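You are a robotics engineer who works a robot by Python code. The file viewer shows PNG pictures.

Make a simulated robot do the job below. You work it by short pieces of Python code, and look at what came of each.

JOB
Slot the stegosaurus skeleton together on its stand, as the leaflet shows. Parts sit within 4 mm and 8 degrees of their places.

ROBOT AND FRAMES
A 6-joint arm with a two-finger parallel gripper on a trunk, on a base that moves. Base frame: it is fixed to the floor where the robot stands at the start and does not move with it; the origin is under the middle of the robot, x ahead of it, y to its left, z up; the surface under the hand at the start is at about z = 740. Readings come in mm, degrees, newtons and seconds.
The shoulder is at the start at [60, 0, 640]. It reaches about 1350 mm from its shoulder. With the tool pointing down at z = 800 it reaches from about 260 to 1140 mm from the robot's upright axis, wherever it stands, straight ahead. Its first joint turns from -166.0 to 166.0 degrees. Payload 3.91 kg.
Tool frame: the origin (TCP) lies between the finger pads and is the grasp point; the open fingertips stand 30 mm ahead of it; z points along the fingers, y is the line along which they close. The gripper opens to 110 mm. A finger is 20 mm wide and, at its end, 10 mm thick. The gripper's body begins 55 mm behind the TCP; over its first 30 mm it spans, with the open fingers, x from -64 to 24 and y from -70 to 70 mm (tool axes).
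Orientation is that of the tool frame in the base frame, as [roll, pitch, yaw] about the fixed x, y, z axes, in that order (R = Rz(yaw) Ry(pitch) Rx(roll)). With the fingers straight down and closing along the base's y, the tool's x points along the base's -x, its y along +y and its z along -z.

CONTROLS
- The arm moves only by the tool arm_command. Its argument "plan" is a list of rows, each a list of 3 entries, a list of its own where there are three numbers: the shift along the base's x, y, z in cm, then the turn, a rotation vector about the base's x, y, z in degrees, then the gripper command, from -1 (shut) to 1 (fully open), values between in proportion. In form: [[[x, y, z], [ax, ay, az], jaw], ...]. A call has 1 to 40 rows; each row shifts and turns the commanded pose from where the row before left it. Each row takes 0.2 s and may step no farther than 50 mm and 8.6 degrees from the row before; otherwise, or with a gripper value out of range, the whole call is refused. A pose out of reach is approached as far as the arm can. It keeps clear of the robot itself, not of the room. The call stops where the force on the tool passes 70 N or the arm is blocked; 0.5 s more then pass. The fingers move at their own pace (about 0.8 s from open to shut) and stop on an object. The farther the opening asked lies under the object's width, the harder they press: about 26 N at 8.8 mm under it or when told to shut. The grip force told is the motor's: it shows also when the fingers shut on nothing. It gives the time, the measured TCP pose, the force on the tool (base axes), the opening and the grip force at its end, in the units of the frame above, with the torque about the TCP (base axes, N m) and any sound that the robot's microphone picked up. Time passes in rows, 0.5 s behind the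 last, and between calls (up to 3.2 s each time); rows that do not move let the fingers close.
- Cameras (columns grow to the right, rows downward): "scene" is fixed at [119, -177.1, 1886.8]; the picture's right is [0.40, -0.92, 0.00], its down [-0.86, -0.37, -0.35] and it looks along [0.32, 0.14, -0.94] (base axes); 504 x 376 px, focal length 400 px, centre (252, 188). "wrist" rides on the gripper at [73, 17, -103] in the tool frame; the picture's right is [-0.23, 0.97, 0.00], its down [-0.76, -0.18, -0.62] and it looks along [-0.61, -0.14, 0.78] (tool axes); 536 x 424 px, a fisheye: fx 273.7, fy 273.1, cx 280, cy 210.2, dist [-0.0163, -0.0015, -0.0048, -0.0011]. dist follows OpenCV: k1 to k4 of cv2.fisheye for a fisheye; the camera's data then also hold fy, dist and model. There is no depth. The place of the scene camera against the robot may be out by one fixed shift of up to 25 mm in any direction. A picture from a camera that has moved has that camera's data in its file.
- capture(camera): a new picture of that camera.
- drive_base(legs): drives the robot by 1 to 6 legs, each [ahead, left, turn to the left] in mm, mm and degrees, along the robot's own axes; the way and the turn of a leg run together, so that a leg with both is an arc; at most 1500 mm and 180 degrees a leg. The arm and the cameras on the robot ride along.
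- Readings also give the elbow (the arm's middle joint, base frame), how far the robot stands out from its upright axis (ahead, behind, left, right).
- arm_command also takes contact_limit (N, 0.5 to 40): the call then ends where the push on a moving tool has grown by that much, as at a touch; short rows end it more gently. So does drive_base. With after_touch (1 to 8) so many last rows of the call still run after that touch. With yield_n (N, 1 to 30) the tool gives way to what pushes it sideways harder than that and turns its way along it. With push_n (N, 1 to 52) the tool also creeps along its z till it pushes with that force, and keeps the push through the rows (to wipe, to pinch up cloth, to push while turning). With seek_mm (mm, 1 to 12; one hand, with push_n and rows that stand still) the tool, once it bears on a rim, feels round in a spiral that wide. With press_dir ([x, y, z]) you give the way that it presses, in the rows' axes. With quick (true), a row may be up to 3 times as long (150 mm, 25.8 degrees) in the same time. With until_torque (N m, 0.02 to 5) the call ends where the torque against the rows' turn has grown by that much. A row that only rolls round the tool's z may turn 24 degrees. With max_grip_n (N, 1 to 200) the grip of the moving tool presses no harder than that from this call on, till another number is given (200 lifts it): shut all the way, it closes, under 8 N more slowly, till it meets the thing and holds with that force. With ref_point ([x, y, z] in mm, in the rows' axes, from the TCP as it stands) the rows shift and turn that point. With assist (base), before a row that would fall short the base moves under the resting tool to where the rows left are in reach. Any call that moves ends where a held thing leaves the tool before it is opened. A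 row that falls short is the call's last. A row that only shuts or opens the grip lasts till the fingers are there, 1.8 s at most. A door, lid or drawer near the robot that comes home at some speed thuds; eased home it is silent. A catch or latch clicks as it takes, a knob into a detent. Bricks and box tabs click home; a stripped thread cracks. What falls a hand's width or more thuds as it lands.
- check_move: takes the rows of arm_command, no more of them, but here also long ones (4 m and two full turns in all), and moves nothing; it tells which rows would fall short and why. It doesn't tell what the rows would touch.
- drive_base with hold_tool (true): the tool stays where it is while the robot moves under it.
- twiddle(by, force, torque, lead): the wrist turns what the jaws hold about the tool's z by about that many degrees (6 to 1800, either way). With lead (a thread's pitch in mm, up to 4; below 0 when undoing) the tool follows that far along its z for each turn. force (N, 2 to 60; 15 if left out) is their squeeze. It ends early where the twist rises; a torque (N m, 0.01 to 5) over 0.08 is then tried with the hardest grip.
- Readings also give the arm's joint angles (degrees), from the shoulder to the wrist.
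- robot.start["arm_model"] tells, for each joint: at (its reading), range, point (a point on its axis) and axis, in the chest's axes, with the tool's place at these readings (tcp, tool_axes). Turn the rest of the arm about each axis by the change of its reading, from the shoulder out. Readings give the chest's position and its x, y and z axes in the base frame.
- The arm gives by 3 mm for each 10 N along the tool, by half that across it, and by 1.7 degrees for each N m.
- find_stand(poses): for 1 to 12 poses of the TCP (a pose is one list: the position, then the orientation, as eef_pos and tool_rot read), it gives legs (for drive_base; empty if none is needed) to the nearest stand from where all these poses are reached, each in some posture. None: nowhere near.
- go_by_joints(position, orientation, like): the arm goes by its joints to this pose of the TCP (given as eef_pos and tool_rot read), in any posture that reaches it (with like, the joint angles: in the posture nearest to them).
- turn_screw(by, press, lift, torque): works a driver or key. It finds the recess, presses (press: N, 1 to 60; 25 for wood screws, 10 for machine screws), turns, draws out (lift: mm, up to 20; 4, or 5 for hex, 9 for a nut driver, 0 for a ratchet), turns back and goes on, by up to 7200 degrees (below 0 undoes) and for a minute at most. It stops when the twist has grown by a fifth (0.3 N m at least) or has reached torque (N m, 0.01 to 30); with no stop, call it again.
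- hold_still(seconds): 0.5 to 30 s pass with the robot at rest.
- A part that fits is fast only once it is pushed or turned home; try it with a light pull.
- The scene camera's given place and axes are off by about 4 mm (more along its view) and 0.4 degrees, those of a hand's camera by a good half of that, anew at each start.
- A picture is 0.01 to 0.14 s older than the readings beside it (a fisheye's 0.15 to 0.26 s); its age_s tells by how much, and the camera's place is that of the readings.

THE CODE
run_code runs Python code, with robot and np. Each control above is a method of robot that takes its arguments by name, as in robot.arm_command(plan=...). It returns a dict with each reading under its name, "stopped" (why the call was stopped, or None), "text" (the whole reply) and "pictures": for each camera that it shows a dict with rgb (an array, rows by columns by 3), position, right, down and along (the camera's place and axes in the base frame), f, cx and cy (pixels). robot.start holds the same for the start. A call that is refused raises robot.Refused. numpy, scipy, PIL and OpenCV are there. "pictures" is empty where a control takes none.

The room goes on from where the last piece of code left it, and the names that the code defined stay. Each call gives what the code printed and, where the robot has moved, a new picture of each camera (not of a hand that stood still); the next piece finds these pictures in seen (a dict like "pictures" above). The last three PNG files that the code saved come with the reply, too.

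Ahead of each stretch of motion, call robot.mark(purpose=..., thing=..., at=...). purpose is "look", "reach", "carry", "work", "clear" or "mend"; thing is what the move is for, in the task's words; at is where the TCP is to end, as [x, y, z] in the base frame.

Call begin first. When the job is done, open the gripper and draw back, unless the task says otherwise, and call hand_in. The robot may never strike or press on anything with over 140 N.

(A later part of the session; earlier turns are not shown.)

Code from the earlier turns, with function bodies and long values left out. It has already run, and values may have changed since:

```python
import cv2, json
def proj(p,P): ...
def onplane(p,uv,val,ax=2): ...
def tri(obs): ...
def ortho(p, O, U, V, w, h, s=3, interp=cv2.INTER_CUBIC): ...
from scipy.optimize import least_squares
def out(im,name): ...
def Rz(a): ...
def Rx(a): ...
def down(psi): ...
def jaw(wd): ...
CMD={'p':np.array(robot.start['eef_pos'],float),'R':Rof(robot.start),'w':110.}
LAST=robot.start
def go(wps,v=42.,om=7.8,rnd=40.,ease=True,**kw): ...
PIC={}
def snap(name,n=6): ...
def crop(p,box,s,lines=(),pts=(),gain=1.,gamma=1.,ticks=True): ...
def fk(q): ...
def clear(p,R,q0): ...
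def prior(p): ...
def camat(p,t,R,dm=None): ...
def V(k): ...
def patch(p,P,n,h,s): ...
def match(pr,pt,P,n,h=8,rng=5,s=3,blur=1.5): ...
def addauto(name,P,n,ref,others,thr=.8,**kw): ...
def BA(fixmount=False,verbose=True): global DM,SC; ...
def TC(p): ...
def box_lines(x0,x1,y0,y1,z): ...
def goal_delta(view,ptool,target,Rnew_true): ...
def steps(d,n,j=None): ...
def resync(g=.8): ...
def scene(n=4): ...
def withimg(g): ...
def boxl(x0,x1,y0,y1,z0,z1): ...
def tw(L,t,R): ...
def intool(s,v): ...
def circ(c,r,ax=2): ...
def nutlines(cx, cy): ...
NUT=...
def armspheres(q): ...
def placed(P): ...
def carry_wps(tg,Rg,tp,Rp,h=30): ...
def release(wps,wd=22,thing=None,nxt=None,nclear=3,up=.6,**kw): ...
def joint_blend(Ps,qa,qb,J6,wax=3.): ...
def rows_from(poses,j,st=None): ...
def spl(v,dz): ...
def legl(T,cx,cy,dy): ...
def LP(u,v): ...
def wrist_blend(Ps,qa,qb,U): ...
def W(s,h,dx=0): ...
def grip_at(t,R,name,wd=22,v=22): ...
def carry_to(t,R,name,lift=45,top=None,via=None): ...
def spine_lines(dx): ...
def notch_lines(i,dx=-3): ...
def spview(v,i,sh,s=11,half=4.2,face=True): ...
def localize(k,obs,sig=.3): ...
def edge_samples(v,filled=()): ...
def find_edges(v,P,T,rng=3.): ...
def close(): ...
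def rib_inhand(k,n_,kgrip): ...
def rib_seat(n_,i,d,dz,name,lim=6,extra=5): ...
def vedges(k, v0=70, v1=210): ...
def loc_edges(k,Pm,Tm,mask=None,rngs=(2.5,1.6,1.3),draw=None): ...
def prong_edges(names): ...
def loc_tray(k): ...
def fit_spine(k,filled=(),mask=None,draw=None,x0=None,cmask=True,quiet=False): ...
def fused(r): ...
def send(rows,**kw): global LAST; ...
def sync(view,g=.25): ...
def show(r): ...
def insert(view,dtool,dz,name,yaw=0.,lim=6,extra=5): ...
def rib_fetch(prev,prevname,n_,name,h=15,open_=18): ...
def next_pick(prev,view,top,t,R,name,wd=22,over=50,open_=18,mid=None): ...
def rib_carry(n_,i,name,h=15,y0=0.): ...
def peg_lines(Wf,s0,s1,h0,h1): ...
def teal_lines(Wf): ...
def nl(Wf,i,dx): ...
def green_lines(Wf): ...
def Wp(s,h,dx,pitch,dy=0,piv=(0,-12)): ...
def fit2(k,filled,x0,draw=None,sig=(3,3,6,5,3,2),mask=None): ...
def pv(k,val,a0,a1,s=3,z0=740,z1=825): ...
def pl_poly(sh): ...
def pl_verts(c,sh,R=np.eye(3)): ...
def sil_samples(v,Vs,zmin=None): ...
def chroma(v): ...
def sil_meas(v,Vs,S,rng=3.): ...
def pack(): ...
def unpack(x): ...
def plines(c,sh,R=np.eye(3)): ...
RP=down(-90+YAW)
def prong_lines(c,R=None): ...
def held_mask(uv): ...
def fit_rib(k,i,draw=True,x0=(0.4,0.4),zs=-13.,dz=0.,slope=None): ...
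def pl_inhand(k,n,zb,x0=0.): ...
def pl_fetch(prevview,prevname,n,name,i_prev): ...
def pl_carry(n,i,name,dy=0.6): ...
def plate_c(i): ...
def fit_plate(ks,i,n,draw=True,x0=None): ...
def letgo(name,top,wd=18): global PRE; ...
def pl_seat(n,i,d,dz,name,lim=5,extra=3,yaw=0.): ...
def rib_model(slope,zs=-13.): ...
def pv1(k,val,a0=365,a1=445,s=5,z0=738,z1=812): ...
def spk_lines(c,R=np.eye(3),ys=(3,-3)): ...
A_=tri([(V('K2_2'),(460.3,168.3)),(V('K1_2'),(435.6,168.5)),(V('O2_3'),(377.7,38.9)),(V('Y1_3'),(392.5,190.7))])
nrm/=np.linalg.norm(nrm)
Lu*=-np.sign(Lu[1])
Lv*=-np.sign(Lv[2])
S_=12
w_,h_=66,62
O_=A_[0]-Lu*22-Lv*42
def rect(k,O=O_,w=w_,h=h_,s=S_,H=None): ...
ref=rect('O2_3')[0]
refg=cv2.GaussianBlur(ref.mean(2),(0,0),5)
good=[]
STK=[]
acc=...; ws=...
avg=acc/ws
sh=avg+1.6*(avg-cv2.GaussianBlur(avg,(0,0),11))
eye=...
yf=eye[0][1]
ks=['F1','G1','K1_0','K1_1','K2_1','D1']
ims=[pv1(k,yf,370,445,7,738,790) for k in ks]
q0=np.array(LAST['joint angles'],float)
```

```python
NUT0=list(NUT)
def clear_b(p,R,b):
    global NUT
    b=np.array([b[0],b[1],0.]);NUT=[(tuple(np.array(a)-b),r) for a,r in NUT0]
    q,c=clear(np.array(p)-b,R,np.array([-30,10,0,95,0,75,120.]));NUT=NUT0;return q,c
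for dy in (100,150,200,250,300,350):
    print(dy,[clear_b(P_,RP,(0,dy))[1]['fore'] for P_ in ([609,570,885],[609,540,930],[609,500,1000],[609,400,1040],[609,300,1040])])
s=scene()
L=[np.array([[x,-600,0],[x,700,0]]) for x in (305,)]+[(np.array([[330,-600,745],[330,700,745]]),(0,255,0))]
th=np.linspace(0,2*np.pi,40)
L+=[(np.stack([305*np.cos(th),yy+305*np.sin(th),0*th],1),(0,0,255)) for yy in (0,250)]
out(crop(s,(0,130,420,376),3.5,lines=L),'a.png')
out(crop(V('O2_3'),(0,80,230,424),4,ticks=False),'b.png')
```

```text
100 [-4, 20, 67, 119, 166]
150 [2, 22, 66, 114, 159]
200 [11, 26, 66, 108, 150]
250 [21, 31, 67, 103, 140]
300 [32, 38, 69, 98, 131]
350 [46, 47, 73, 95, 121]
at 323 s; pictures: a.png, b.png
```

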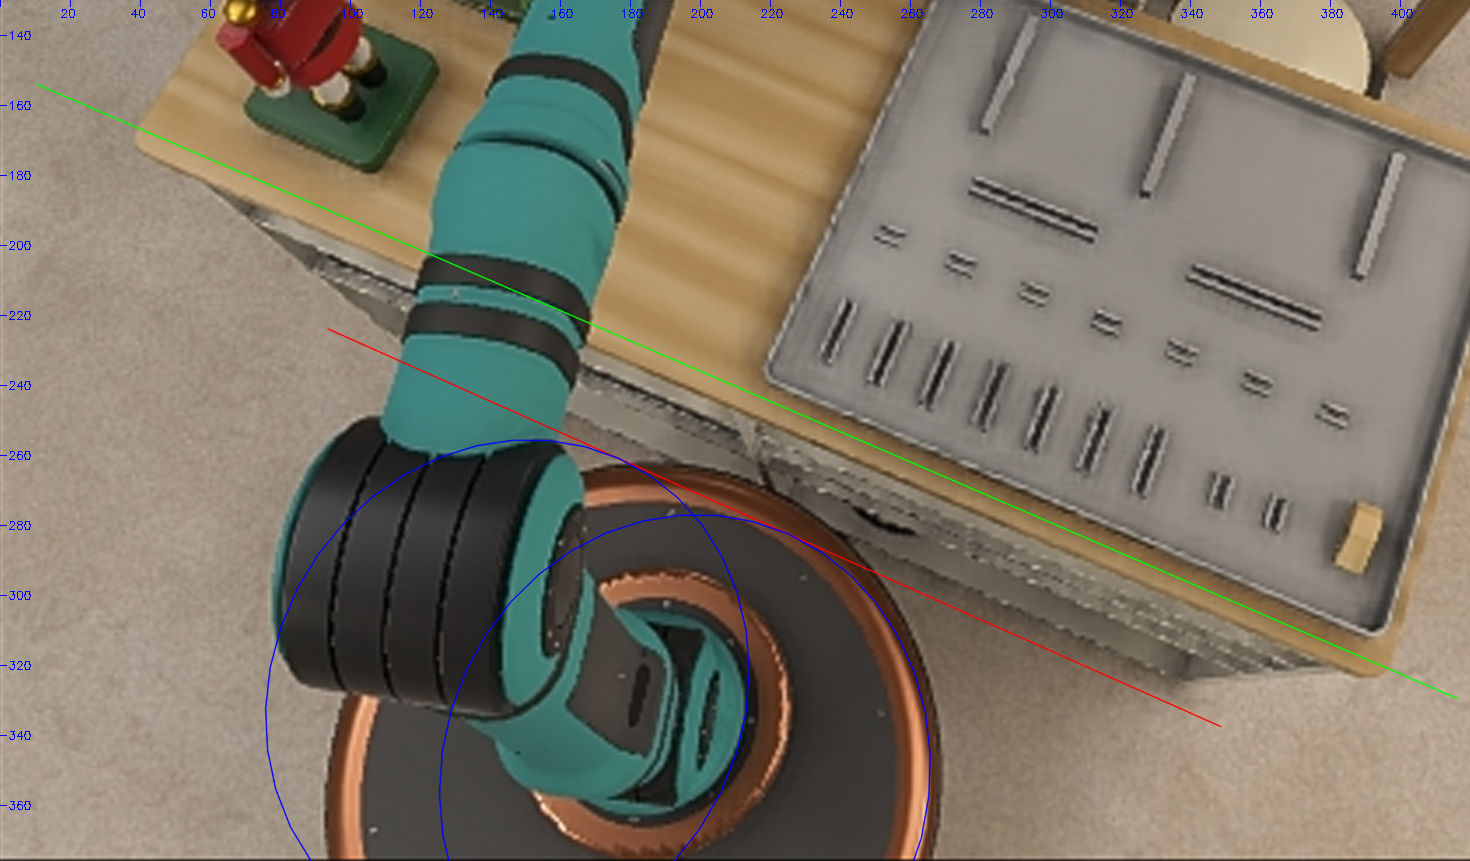

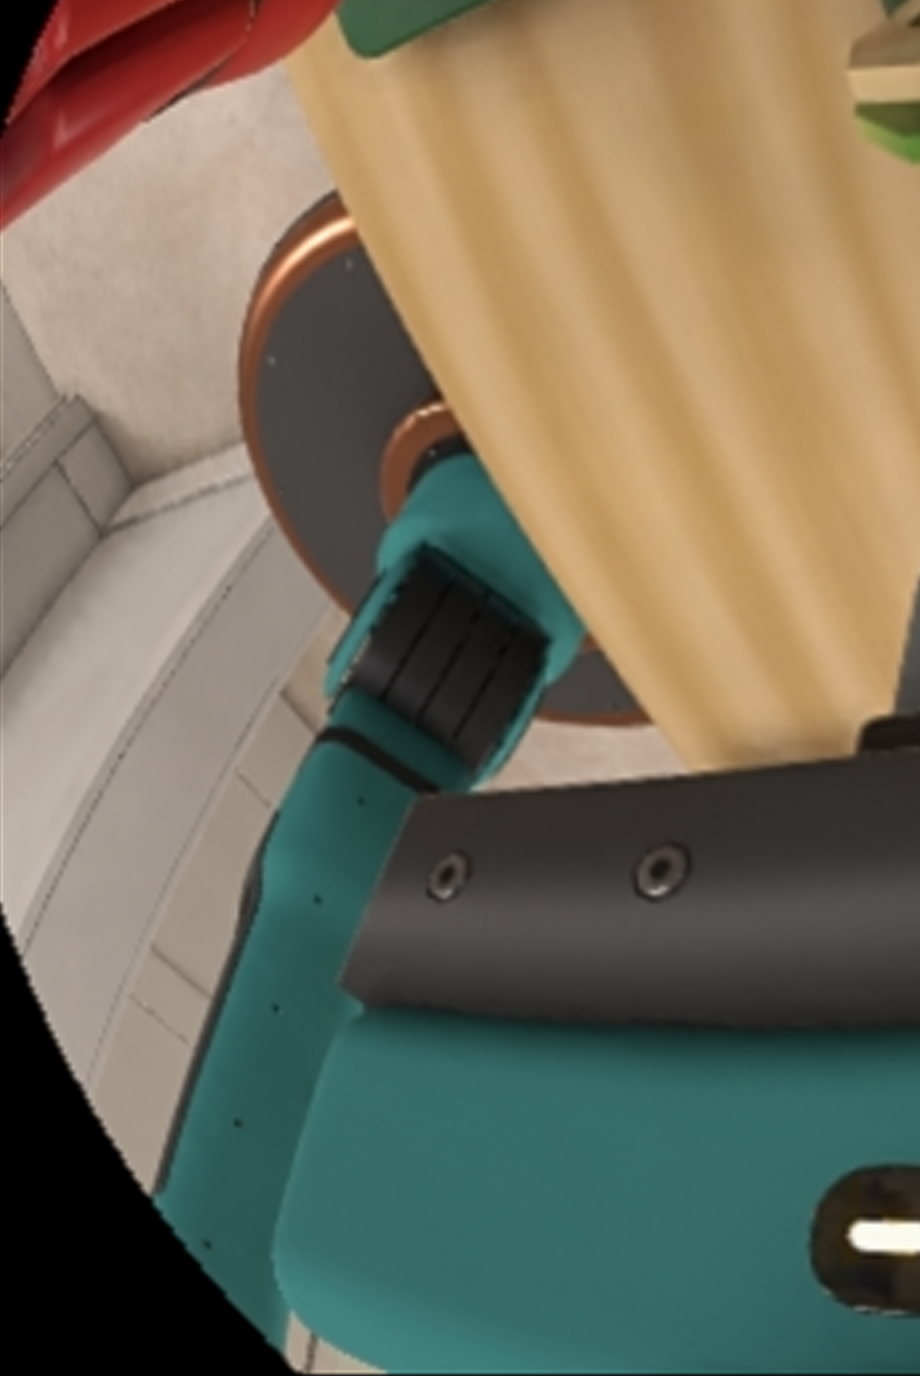

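```python
SKP=np.array([(386,746.5),(433.5,746.5),(435.5,761),(426,770),(408,769),(383,754.5)])
def sk_verts(P,yc,th,yaw=0.):
    Vs=np.array([[a,y,b] for y in(-th/2,th/2) for a,b in P]);Vs[:,0]-=410
    return Vs@Rz(yaw).T+[410,yc,0]
SKE=[(5,4),(4,3),(3,2),(5,11),(2,8),(7,8),(6,7),(10,4),(11,10),(10,9),(9,8)]
ksk=['F1','G1','K1_0','K1_1','K2_0','K2_1','D1','green0']
def skx(x):
    P=SKP.copy();P[:,0]+=x[:6];P[2:,1]+=x[6:10];return sk_verts(P,-491.5+x[10],18+x[11],x[12])
def skpts(Vs,E=SKE):
    P=[];T=[]
    for a,b in E:
        n=max(2,int(np.linalg.norm(Vs[a]-Vs[b])/4))
        for u in np.linspace(.22,.78,n): P.append(Vs[a]*(1-u)+Vs[b]*u);T.append((Vs[b]-Vs[a])/np.linalg.norm(Vs[b]-Vs[a]))
    return np.array(P),np.array(T)
x=np.zeros(13+3*len(ksk));NS=[max(2,int(np.linalg.norm(skx(x)[a]-skx(x)[b])/4)) for a,b in SKE]
def skpts(Vs):
    P=[];T=[]
    for (a,b),n in zip(SKE,NS):
        for u in np.linspace(.22,.78,n): P.append(Vs[a]*(1-u)+Vs[b]*u);T.append((Vs[b]-Vs[a])/np.linalg.norm(Vs[b]-Vs[a]))
    return np.array(P),np.array(T)
VS={k:V(k) for k in ksk}
for rng in(3,2,1.5,1.5):
    P,T=skpts(skx(x));M=[find_edges(VS[k],P+x[13+3*i:16+3*i],T,rng) for i,k in enumerate(ksk)]
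    def f(x):
        P,T=skpts(skx(x));e=np.concatenate([((proj(VS[k],P[ok]+x[13+3*i:16+3*i])-uv[ok])*n[ok]).sum(1) for i,(k,(uv,n,ok)) in enumerate(zip(ksk,M))])/.4
        return np.r_[e/(1+e**2)**.35*.6,x[:13]/3,x[13:]/.6]
    x=least_squares(f,x).x
SKV=skx(x);print(SKV[6:].round(1),-491.5+x[10],18+x[11],x[12]);print(x[13:].reshape(-1,3).round(1))
def sklines(Vs): return [Vs[[0,1,2,3,4,5,0]],Vs[[6,7,8,9,10,11,6]]]+[Vs[[i,i+6]] for i in range(6)]
ims=[]
for k in ['G1','K1_1','K2_1']:
    i=ksk.index(k);v=V(k);q=proj(v,np.array([408,-495,760.]))
    ims.append(crop(v,(int(q[0])-50,int(q[1])-52,int(q[0])+38,int(q[1])+52),6,lines=sklines(SKV+x[13+3*i:16+3*i])))
out(np.hstack(ims),'a.png')
out(np.hstack([ortho(V(k),[460,-450,z],[0,-1,0],[-1,0,0],100,110,4) for k in ['K2_1','K1_1'] for z in (746.5,762)]),'b.png')
ims=[ortho(V(k) if k!='S' else s,[500,1000,0],[0,-1,0],[-1,0,0],1200,1200,.42) for k in ['S','Y1_2','O1_2']]
for im in ims:
    for yy,xx in((0,0),(380,-25)): cv2.circle(im,(int((1000-yy)*.42),int((500-xx)*.42)),int(305*.42),(255,0,0),1)
out(np.hstack(ims),'c.png')
B=(-25,380)
for P_ in ([385,-110,860],[520,60,1000],[580,200,1045],[597,300,1045],[597,400,1045],[597,500,1045],[597,575,1000],[597,575,930],[610,575,885]): print(P_,clear_b(P_,RP,B)[1])
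```

```text
[[ 386.  -483.3  746.5]
 [ 434.6 -483.1  746.5]
 [ 436.7 -483.1  761.8]
 [ 426.8 -483.1  770.5]
 [ 408.8 -483.2  768.4]
 [ 383.4 -483.3  754.5]] -493.4206083309553 20.490663240910514 0.22362116266731932
[[ 0.3 -0.1  0.2]
 [-0.5 -0.8  0.4]
 [ 0.3  0.   0.3]
 [ 0.6  0.3  0.1]
 [ 0.1  0.6 -0.3]
 [-0.5 -0.3  0.1]
 [-0.3  0.2 -0.6]
 [ 0.1  0.  -0.1]]
[385, -110, 860] {'fore': 287, 'wrist': 439, 'neck': 453, 'body': 457, 'cam': 388, 'copper': 545}
[520, 60, 1000] {'fore': 220, 'wrist': 300, 'neck': 294, 'body': 296, 'cam': 240, 'copper': 386}
[580, 200, 1045] {'fore': 163, 'wrist': 226, 'neck': 199, 'body': 182, 'cam': 173, 'copper': 274}
[597, 300, 1045] {'fore': 120, 'wrist': 178, 'neck': 144, 'body': 112, 'cam': 149, 'copper': 199}
[597, 400, 1045] {'fore': 96, 'wrist': 155, 'neck': 112, 'body': 71, 'cam': 158, 'copper': 133}
[597, 500, 1045] {'fore': 104, 'wrist': 170, 'neck': 132, 'body': 97, 'cam': 207, 'copper': 106}
[597, 575, 1000] {'fore': 104, 'wrist': 185, 'neck': 164, 'body': 144, 'cam': 253, 'copper': 115}
[597, 575, 930] {'fore': 74, 'wrist': 159, 'neck': 155, 'body': 136, 'cam': 247, 'copper': 93}
[610, 575, 885] {'fore': 59, 'wrist': 163, 'neck': 153, 'body': 140, 'cam': 246, 'copper': 96}
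at 323 s; pictures: a.png, b.png, c.png
```

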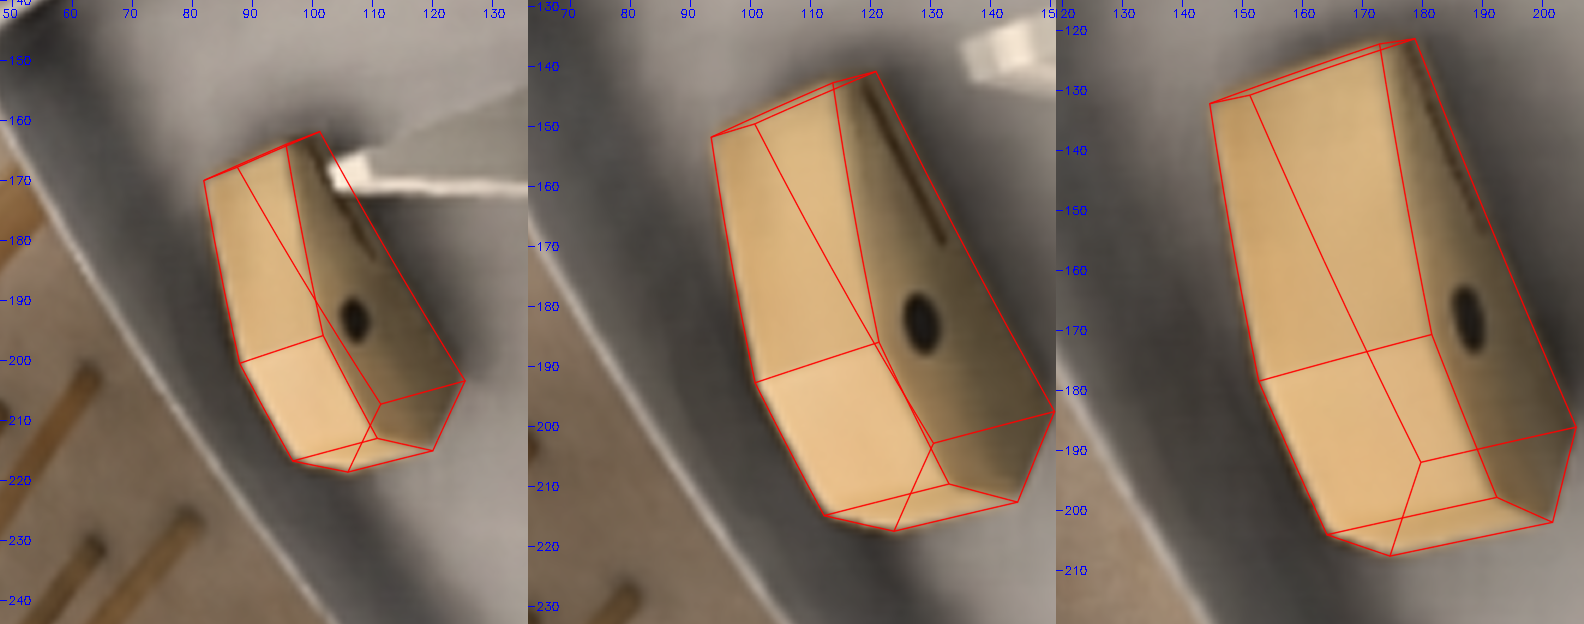

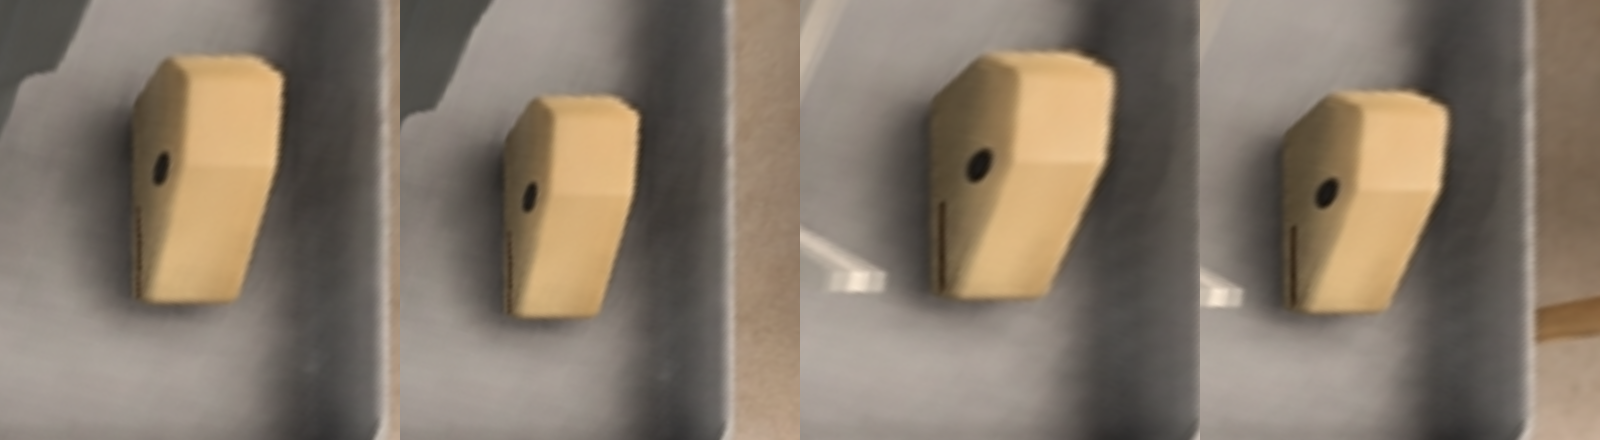

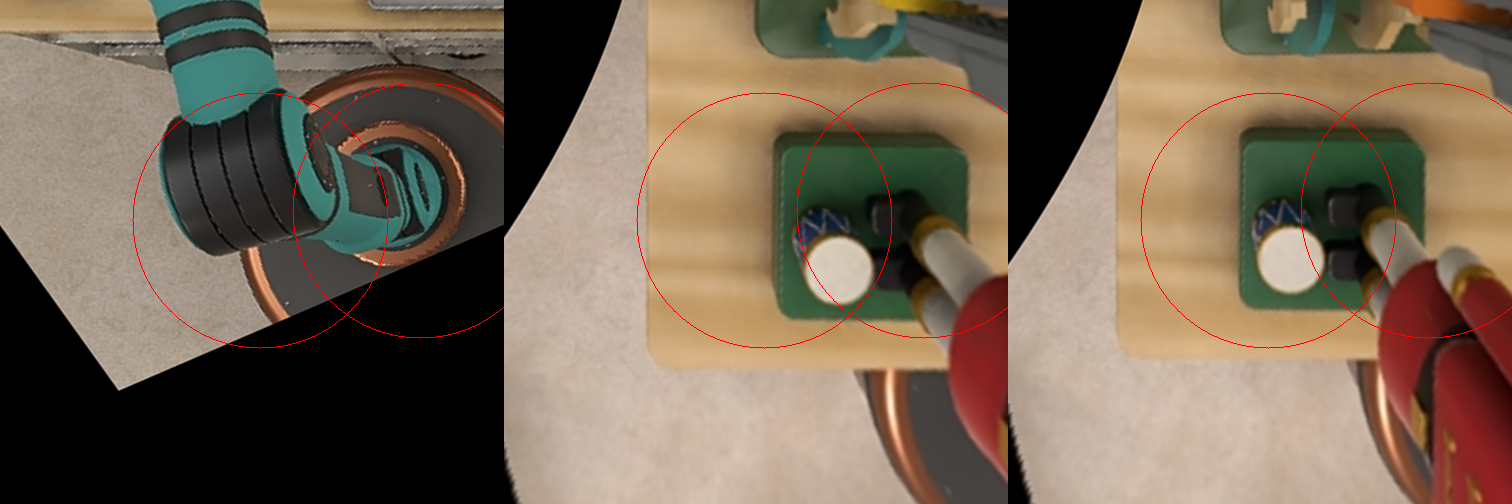

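```python
PRE=np.array([0,0,-.4]);c=CMD['p'].copy();t=np.array([413.6,-493.7,784.7])
r=next_pick('tail spike','K2_3',948,t,down(0.2),'skull',wd=35,over=65,open_=15,mid=[(np.array([585,c[1]-130,942]),None,26)])
assert r['stopped'] is None
p=snap('S0');v=V('S0');print(v['R'].T@(np.array([410,-493.4,746.5])-v['t']))
out(crop(v,(200,80,350,240),7,lines=sklines(SKV)),'a.png')
```

```text
t 323.8 pos [631.0, 157.1, 890.9] err [-1.5  0.2 -1.4] rerr [0.02, 0.03, -0.11] F [0.4, -0.3, 0.0] M [0.01, 0.0, -0.03] w 15.2 g 0.0 stop 
t 329.0 pos [412.1, -494.3, 784.2] err [-1.5 -0.6 -0.5] rerr [0.1, -0.1, 0.1] F [-0.1, 0.0, 1.8] M [-0.01, 0.0, -0.03] w 34.2 g 0.4 stop 
[ 3.3  1.  38.1]
at 329 s; pictures: scene, wrist, a.png
```

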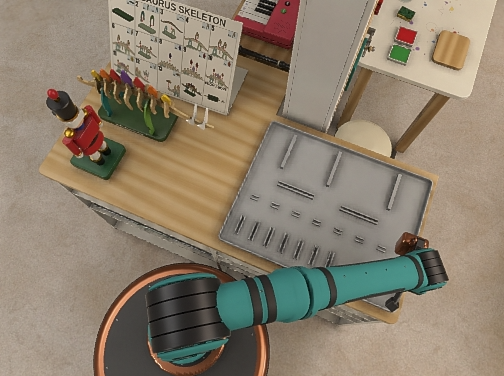

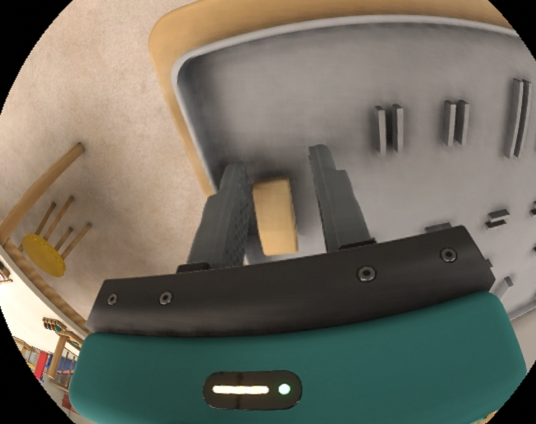

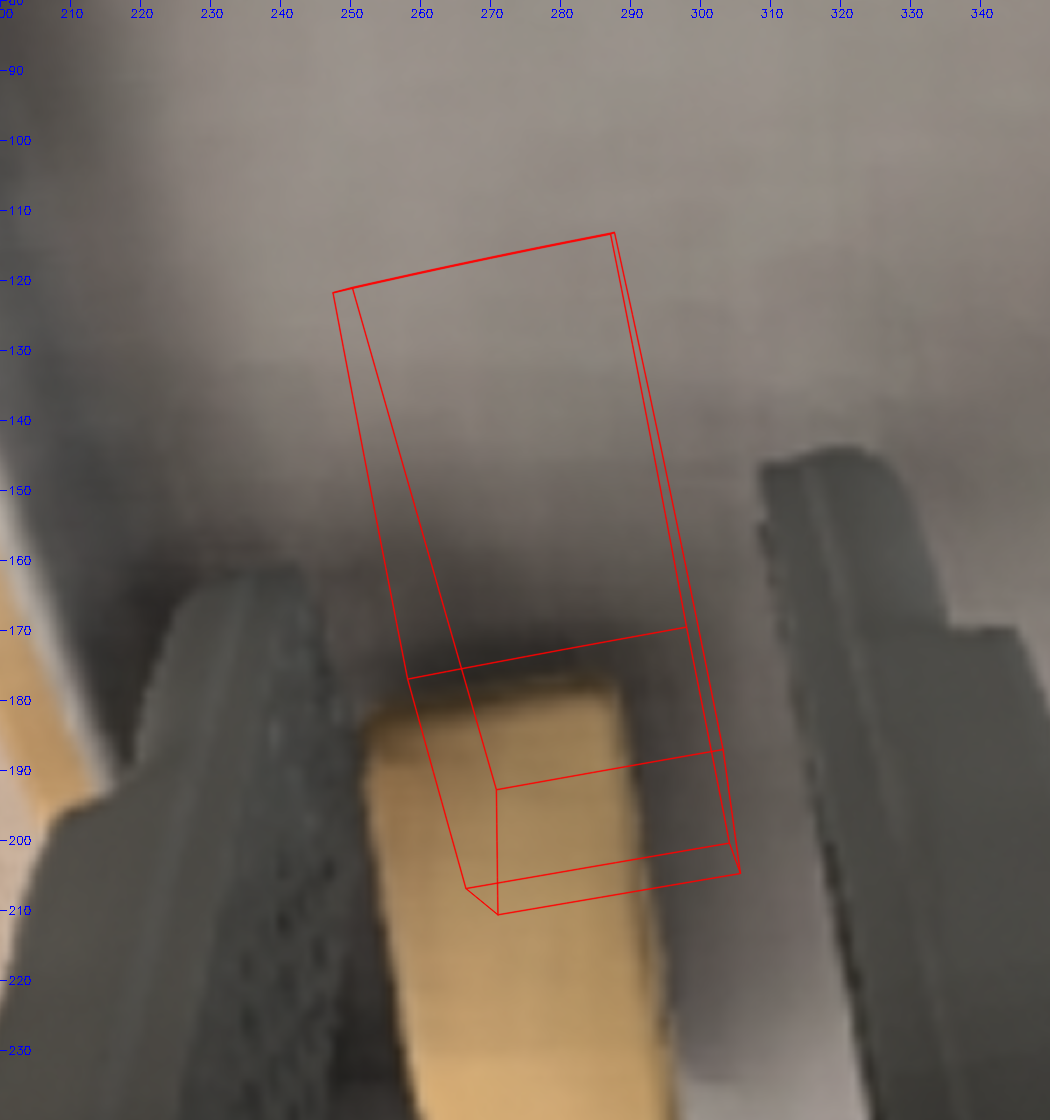

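```python
p=snap('S0b');v=V('S0b');s=scene()
out(crop(v,(200,140,350,280),8,gamma=.8),'a.png')
out(crop(s,(340,210,450,330),9),'b.png')
print(LAST['text'])
print(onplane(v,[(252,184),(288,177)],746.5),onplane(v,[(264,255),(298,251)],762))
```

```text
clock: 329.0
eef_pos: [412.1, -494.3, 784.2]
tool_rot: [179.9, 0.1, -179.0]
wrist_force: [-0.1, 0.0, 1.8]
moment: [-0.01, 0.0, -0.03]
width: 34.2
grip_force: 0.4
joint angles: [54.6, 6.0, 0.0, 114.0, 0.2, 59.9, -55.6]
elbow: [123.3, -87.1, 1225.5]
joints allow a turn about the tool's z of: [220.0, -110.0]
robot x, y, heading: [3.6, 0.2, -0.1]
stands out: [530.0, 305.0, 305.0, 566.0]
chest position: [61.3, -1.0, 639.8]
chest axes: [[1.0, -0.0001, -0.0023], [0.0001, 1.0, 0.0019], [0.0023, -0.0019, 1.0]]
[[ 425.8 -513.4  746.5]
 [ 425.6 -490.9  746.5]] [[ 473.4 -517.1  762. ]
 [ 474.3 -493.8  762. ]]
at 329 s; pictures: a.png, b.png
```

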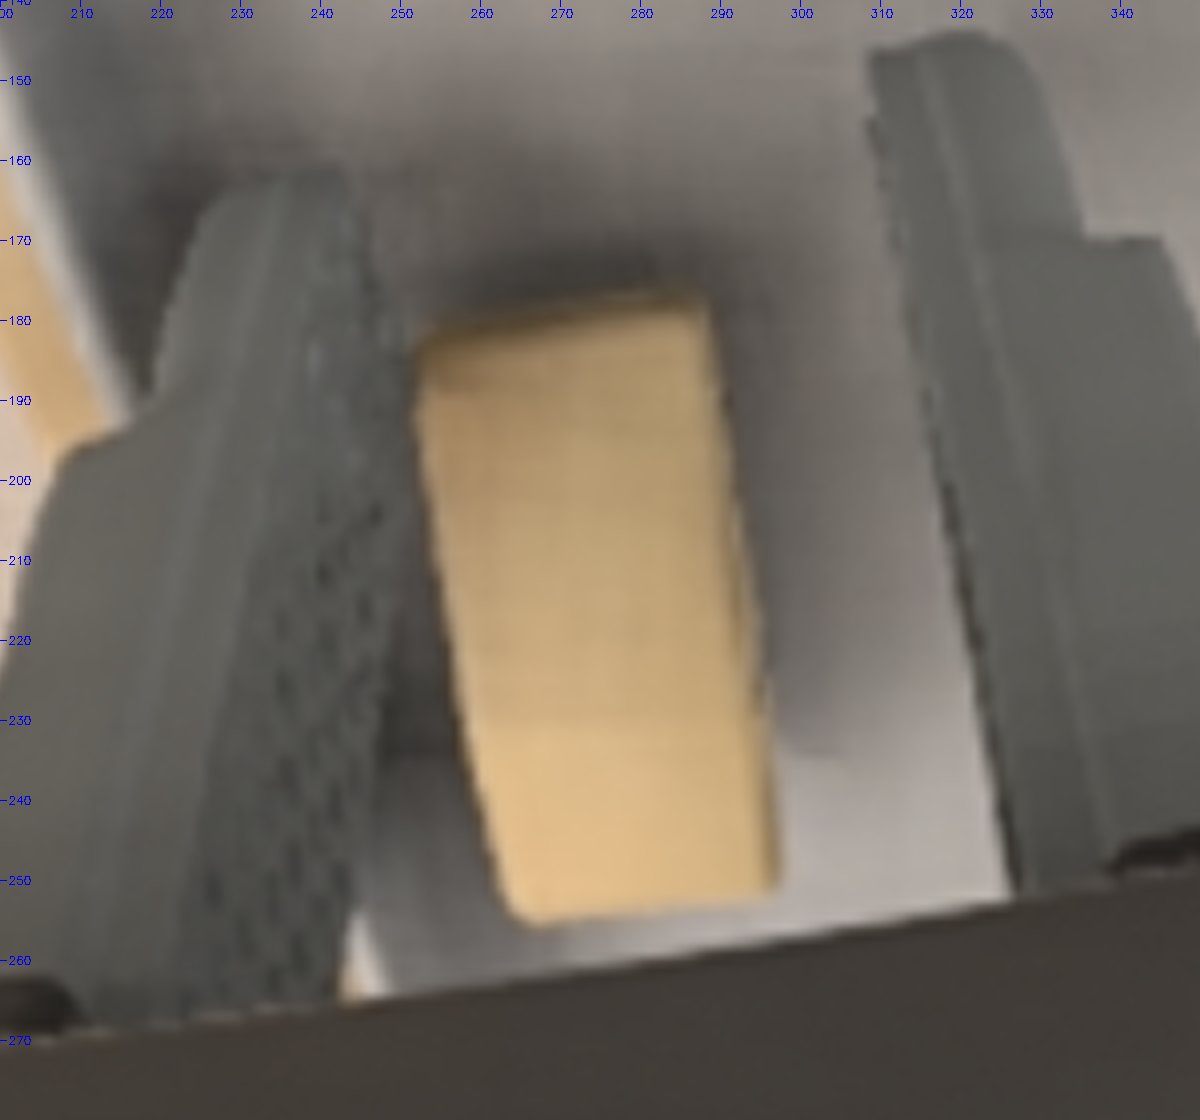

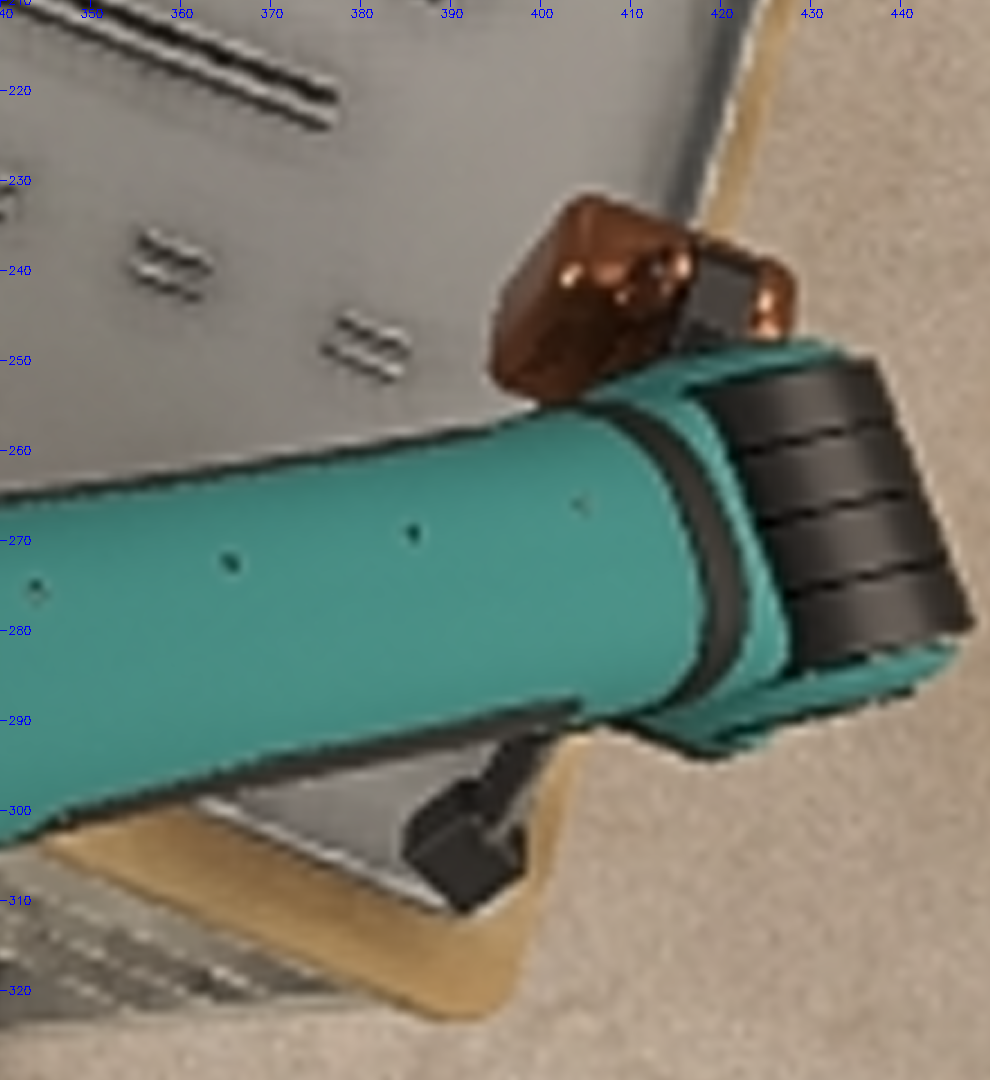

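```python
SK0=(SKV-[410,-493.42,746.5])@Rz(.22);SK0[:,1]=np.sign(SK0[:,1])*10.1
print(SK0[6:].round(1))
SKE2=[(5,4),(4,3),(11,10),(10,9),(3,9),(5,11),(0,6),(4,10)]
def sk_fit(v,x0,E=SKE2,R0_=np.eye(3),mask=None,sig=(5,5,.01,5),rngs=(4,3,2,1.5)):
    x=np.array(x0,float);x0=x.copy();X=lambda x:SK0@(Rz(x[3])@R0_).T+x[:3]
    def pts(Vs):
        P=[];T=[]
        for a,b in E:
            for u in np.linspace(.15,.85,6): P.append(Vs[a]*(1-u)+Vs[b]*u);T.append((Vs[b]-Vs[a])/np.linalg.norm(Vs[b]-Vs[a]))
        return np.array(P),np.array(T)
    for rng in rngs:
        uv,n,ok=find_edges(v,*pts(X(x)),rng)
        if mask: ok&=~mask(uv)
        def f(x):
            e=((proj(v,pts(X(x))[0][ok])-uv[ok])*n[ok]).sum(1)/.4
            return np.r_[e/(1+e**2)**.35,(x-x0)/sig]
        x=least_squares(f,x).x
    return x,X(x),uv[ok]
x,Vs,uv=sk_fit(v,[449.5,-504,746.5,-4]);print(x);SKNOW=x.copy()
wall=[(np.array([[380,yy,762],[500,yy,762]]),(0,255,0)) for yy in (-531,-534)]
out(crop(v,(180,120,350,280),7,lines=sklines(Vs)+wall,gamma=.8),'a.png')
```

```text
[[-24.   10.1   0. ]
 [ 24.7  10.1   0. ]
 [ 26.7  10.1  15.3]
 [ 16.9  10.1  24. ]
 [ -1.2  10.1  21.9]
 [-26.6  10.1   8. ]]
[ 450.1 -503.7  746.5   -2.8]
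at 329 s; pictures: a.png
```

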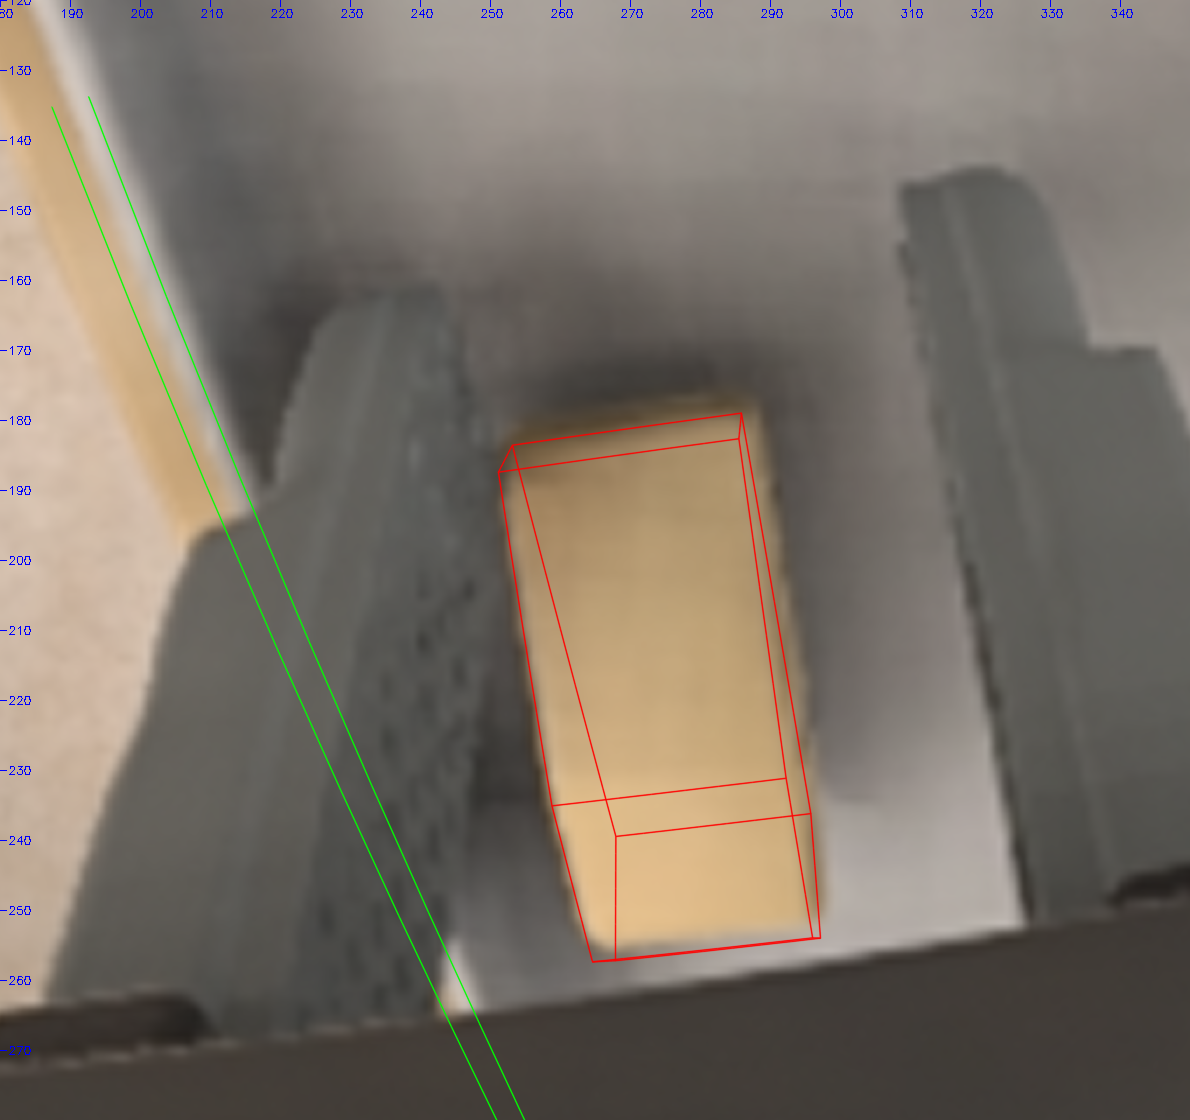

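```python
x,Vs,uv=sk_fit(v,[448.4,-503.0,746.5,-2.8],rngs=(2,1.5,1.5));print(x)
sync('S0b',.5)
ax=Rz(x[3])@[1,0,0];t=x[:3]+ax*3.6+[0,0,38.3];Rg=down(float(x[3]))
robot.mark(purpose='mend',thing='skull',at=[float(a) for a in t])
c=CMD['p'].copy();w1=t-ax*(t[0]-c[0]+1.5)
rows=rows_from([(c+(w1-c)*.55,down(float(x[3])*.5)),(w1,Rg)],jaw(28))+steps([0,0,0],1,jaw(28))
rows+=[[list(map(float,(t-w1)*f/10)),[0,0,0],jaw(28)] for f in(.15,.25,.27,.21,.12)]
print(w1,t)
r=send(rows)
p=snap('S1');v=V('S1')
x,Vs,uv=sk_fit(v,x,rngs=(3,2,1.5));print(x,v['R'].T@(x[:3]-v['t']))
out(crop(v,(200,90,350,240),7,lines=sklines(Vs),gamma=.8),'a.png')
```

```text
[ 447.5 -503.4  746.5   -3.3]
[ 411.8 -501.4  784.8] [ 451.1 -503.6  784.8]
t 331.9 pos [450.7, -503.0, 784.9] err [-0.4  0.6  0.1] rerr [0.1, -0.1, 0.18] F [-0.4, -0.3, 0.4] M [0.01, 0.0, 0.0] w 28.4 g 0.1 stop 
[ 446.8 -502.9  746.5   -3.6] [ 4.3 -0.2 39. ]
at 332 s; pictures: scene, wrist, a.png
```

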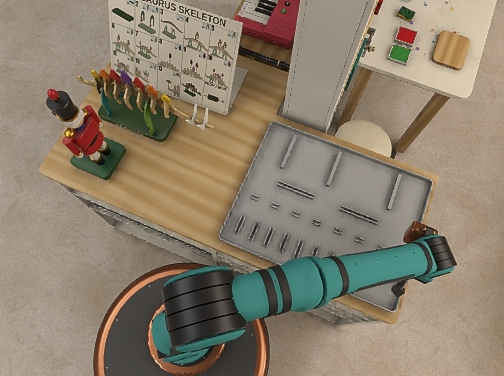

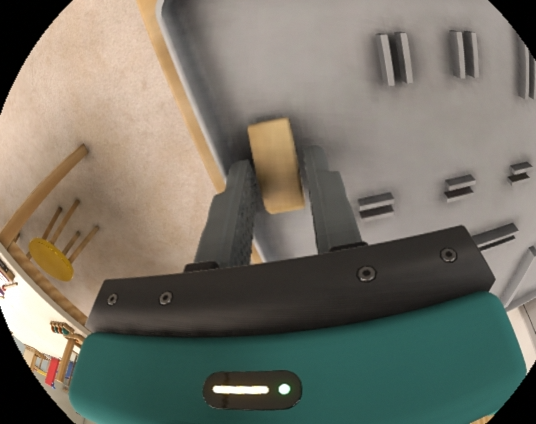

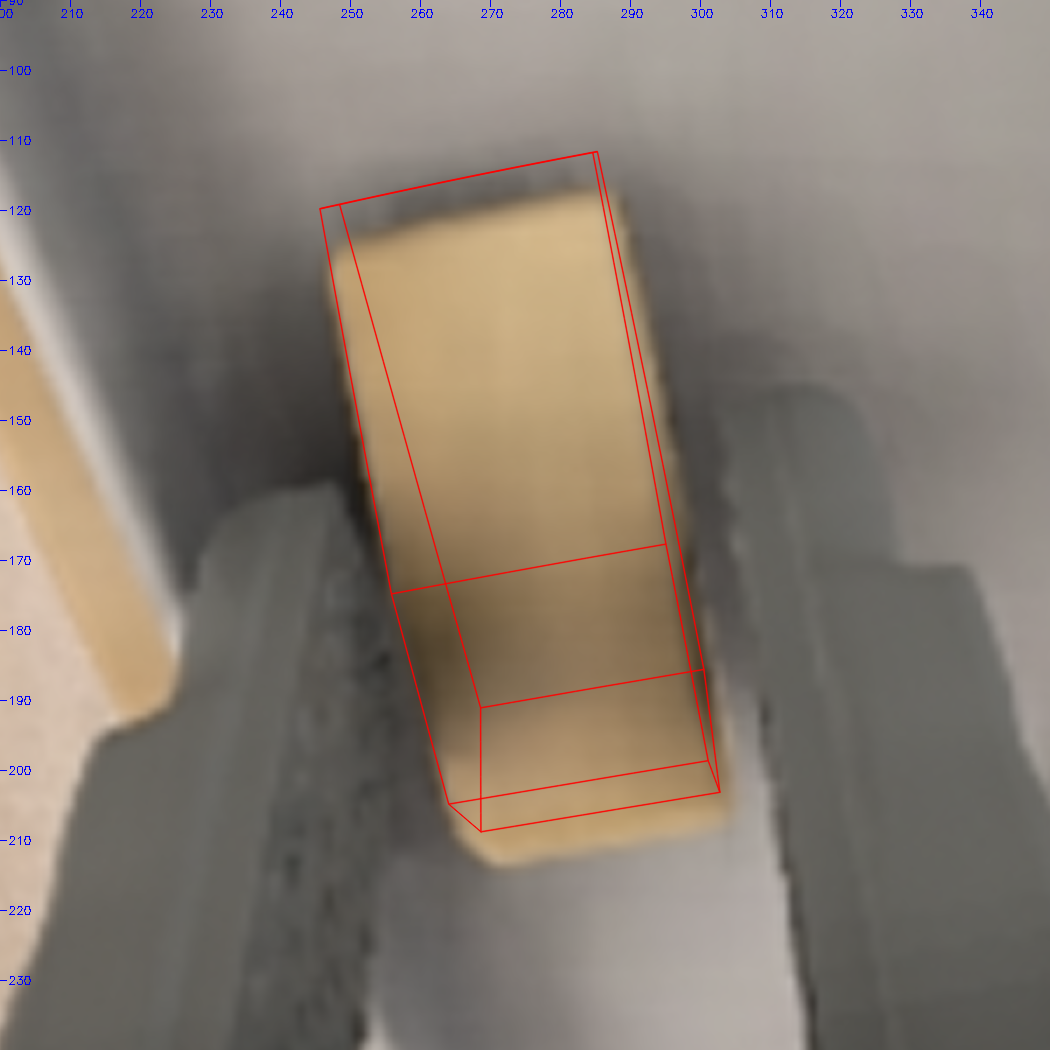

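```python
robot.mark(purpose='reach',thing='skull',at=[float(a) for a in CMD['p']])
r=send(steps([0,0,0],1,-1));print(r['width'])
p=snap('S2');v=V('S2')
SKE3=[(5,4),(4,3),(5,11),(2,8),(6,7),(7,8)]
x,Vs,uv=sk_fit(v,[449.6,-502.6,746.5,-3.3],E=SKE3,rngs=(4,3,2,1.5));ih=v['R'].T@(x[:3]-v['t']);print(x,ih)
x1,Vs1,uv=sk_fit(V('S1'),[449.6,-502.6,746.5,-3.3],E=SKE3,rngs=(4,3,2,1.5));print(x1,V('S1')['R'].T@(x1[:3]-V('S1')['t']))
out(np.hstack([crop(V('S1'),(230,100,320,230),7,lines=sklines(Vs1),gamma=.8),crop(v,(230,100,320,230),7,lines=sklines(Vs),gamma=.8)]),'a.png')
```

```text
t 332.5 pos [451.2, -502.8, 784.4] err [ 0.1  0.8 -0.4] rerr [0.1, -0.0, 0.18] F [-0.3, -0.3, 0.8] M [-0.01, -0.01, 0.01] w 21.8 g 26.2 stop 
21.8
[ 450.2 -502.7  746.5   -2.5] [ 1.5  0.2 38. ]
[ 450.1 -503.2  746.5   -2.1] [ 1.1 -0.3 39. ]
at 333 s; pictures: scene, wrist, a.png
```

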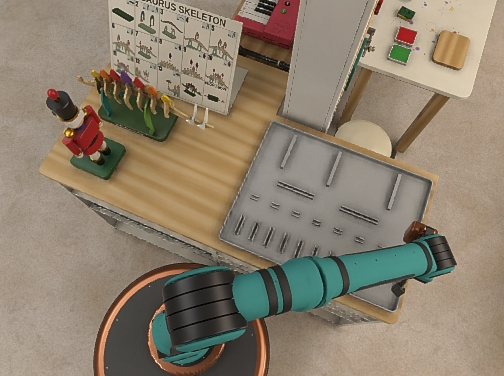

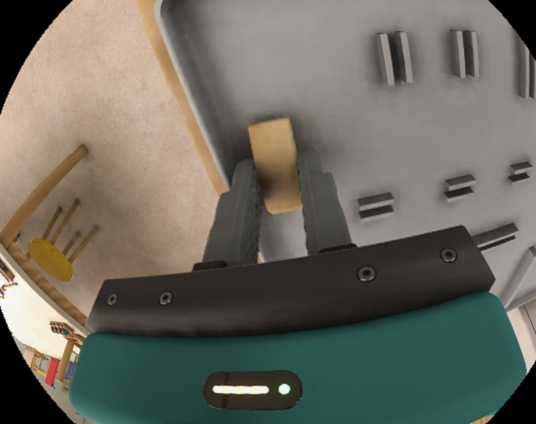

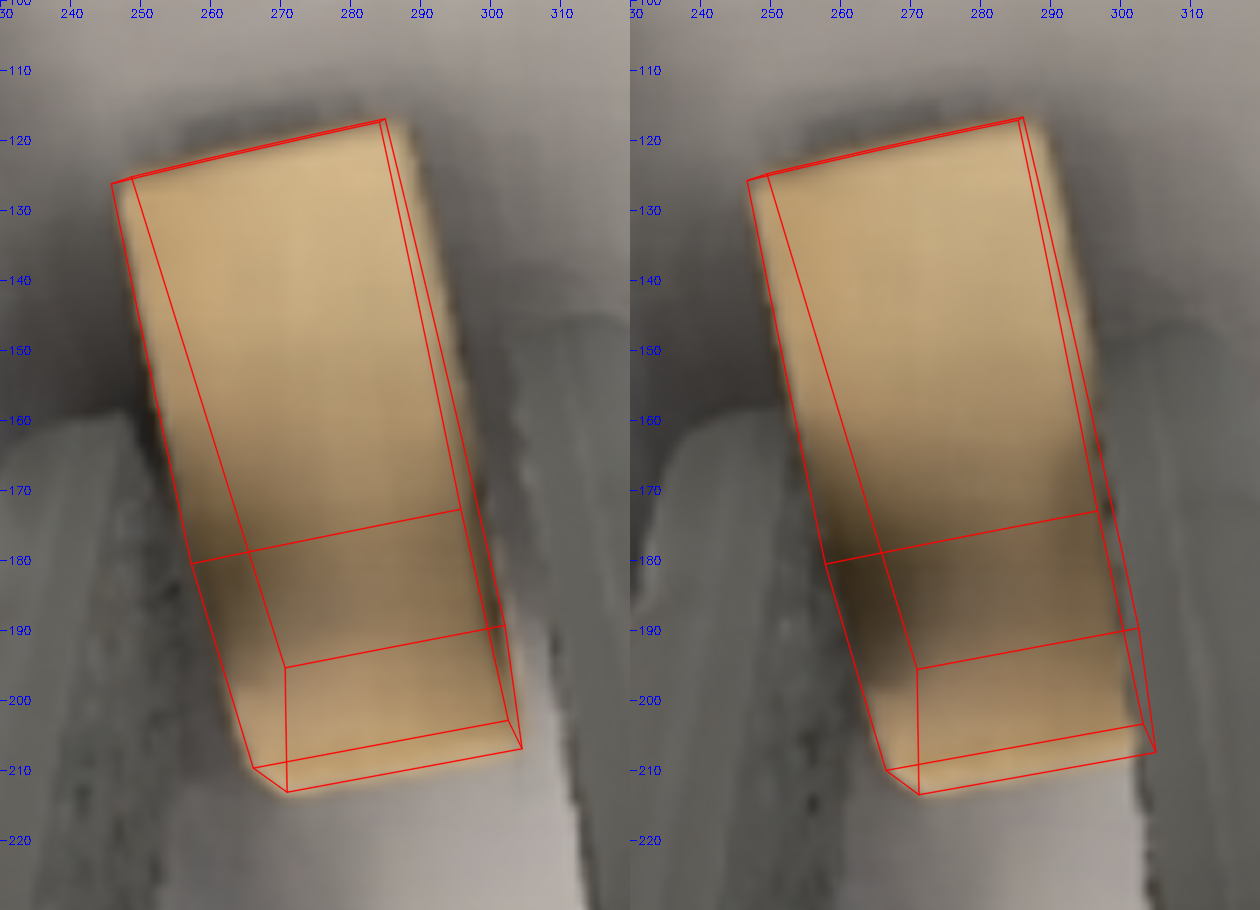

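```python
SKH=np.array([1.4-8.3,.4,38.2])
c=CMD['p'].copy();robot.mark(purpose='carry',thing='skull',at=[597.,578.,931.])
r=go([(c+[0,0,45],None,None),(c+[45,75,130],down(-20),None)],rnd=25)
assert r['stopped'] is None
r=robot.drive_base(legs=[[-25,380,0]]);LAST=r;print(r['text'])
```

```text
t 334.3 pos [494.9, -429.4, 914.1] err [-1.2 -0.8 -0.7] rerr [-0.0, 0.0, 0.3] F [0.0, 0.2, -0.9] M [-0.01, -0.02, 0.03] w 21.8 g 26.0 stop 
clock: 336.8
eef_pos: [471.7, -42.9, 913.3]
tool_rot: [-180.0, -0.1, 161.0]
wrist_force: [0.8, 0.9, -0.2]
moment: [0.01, -0.02, -0.01]
width: 21.8
grip_force: 26.2
joint angles: [44.7, 2.3, 0.0, 103.9, 0.0, 73.5, -25.6]
elbow: [87.6, 333.7, 1230.6]
robot x, y, heading: [-23.8, 386.5, 0.1]
stands out: [616.0, 305.0, 305.0, 501.0]
chest position: [36.7, 383.9, 640.0]
chest axes: [[1.0, 0.0031, -0.0026], [-0.0031, 1.0, 0.0018], [0.0026, -0.0018, 1.0]]
at 337 s; pictures: scene, wrist
```

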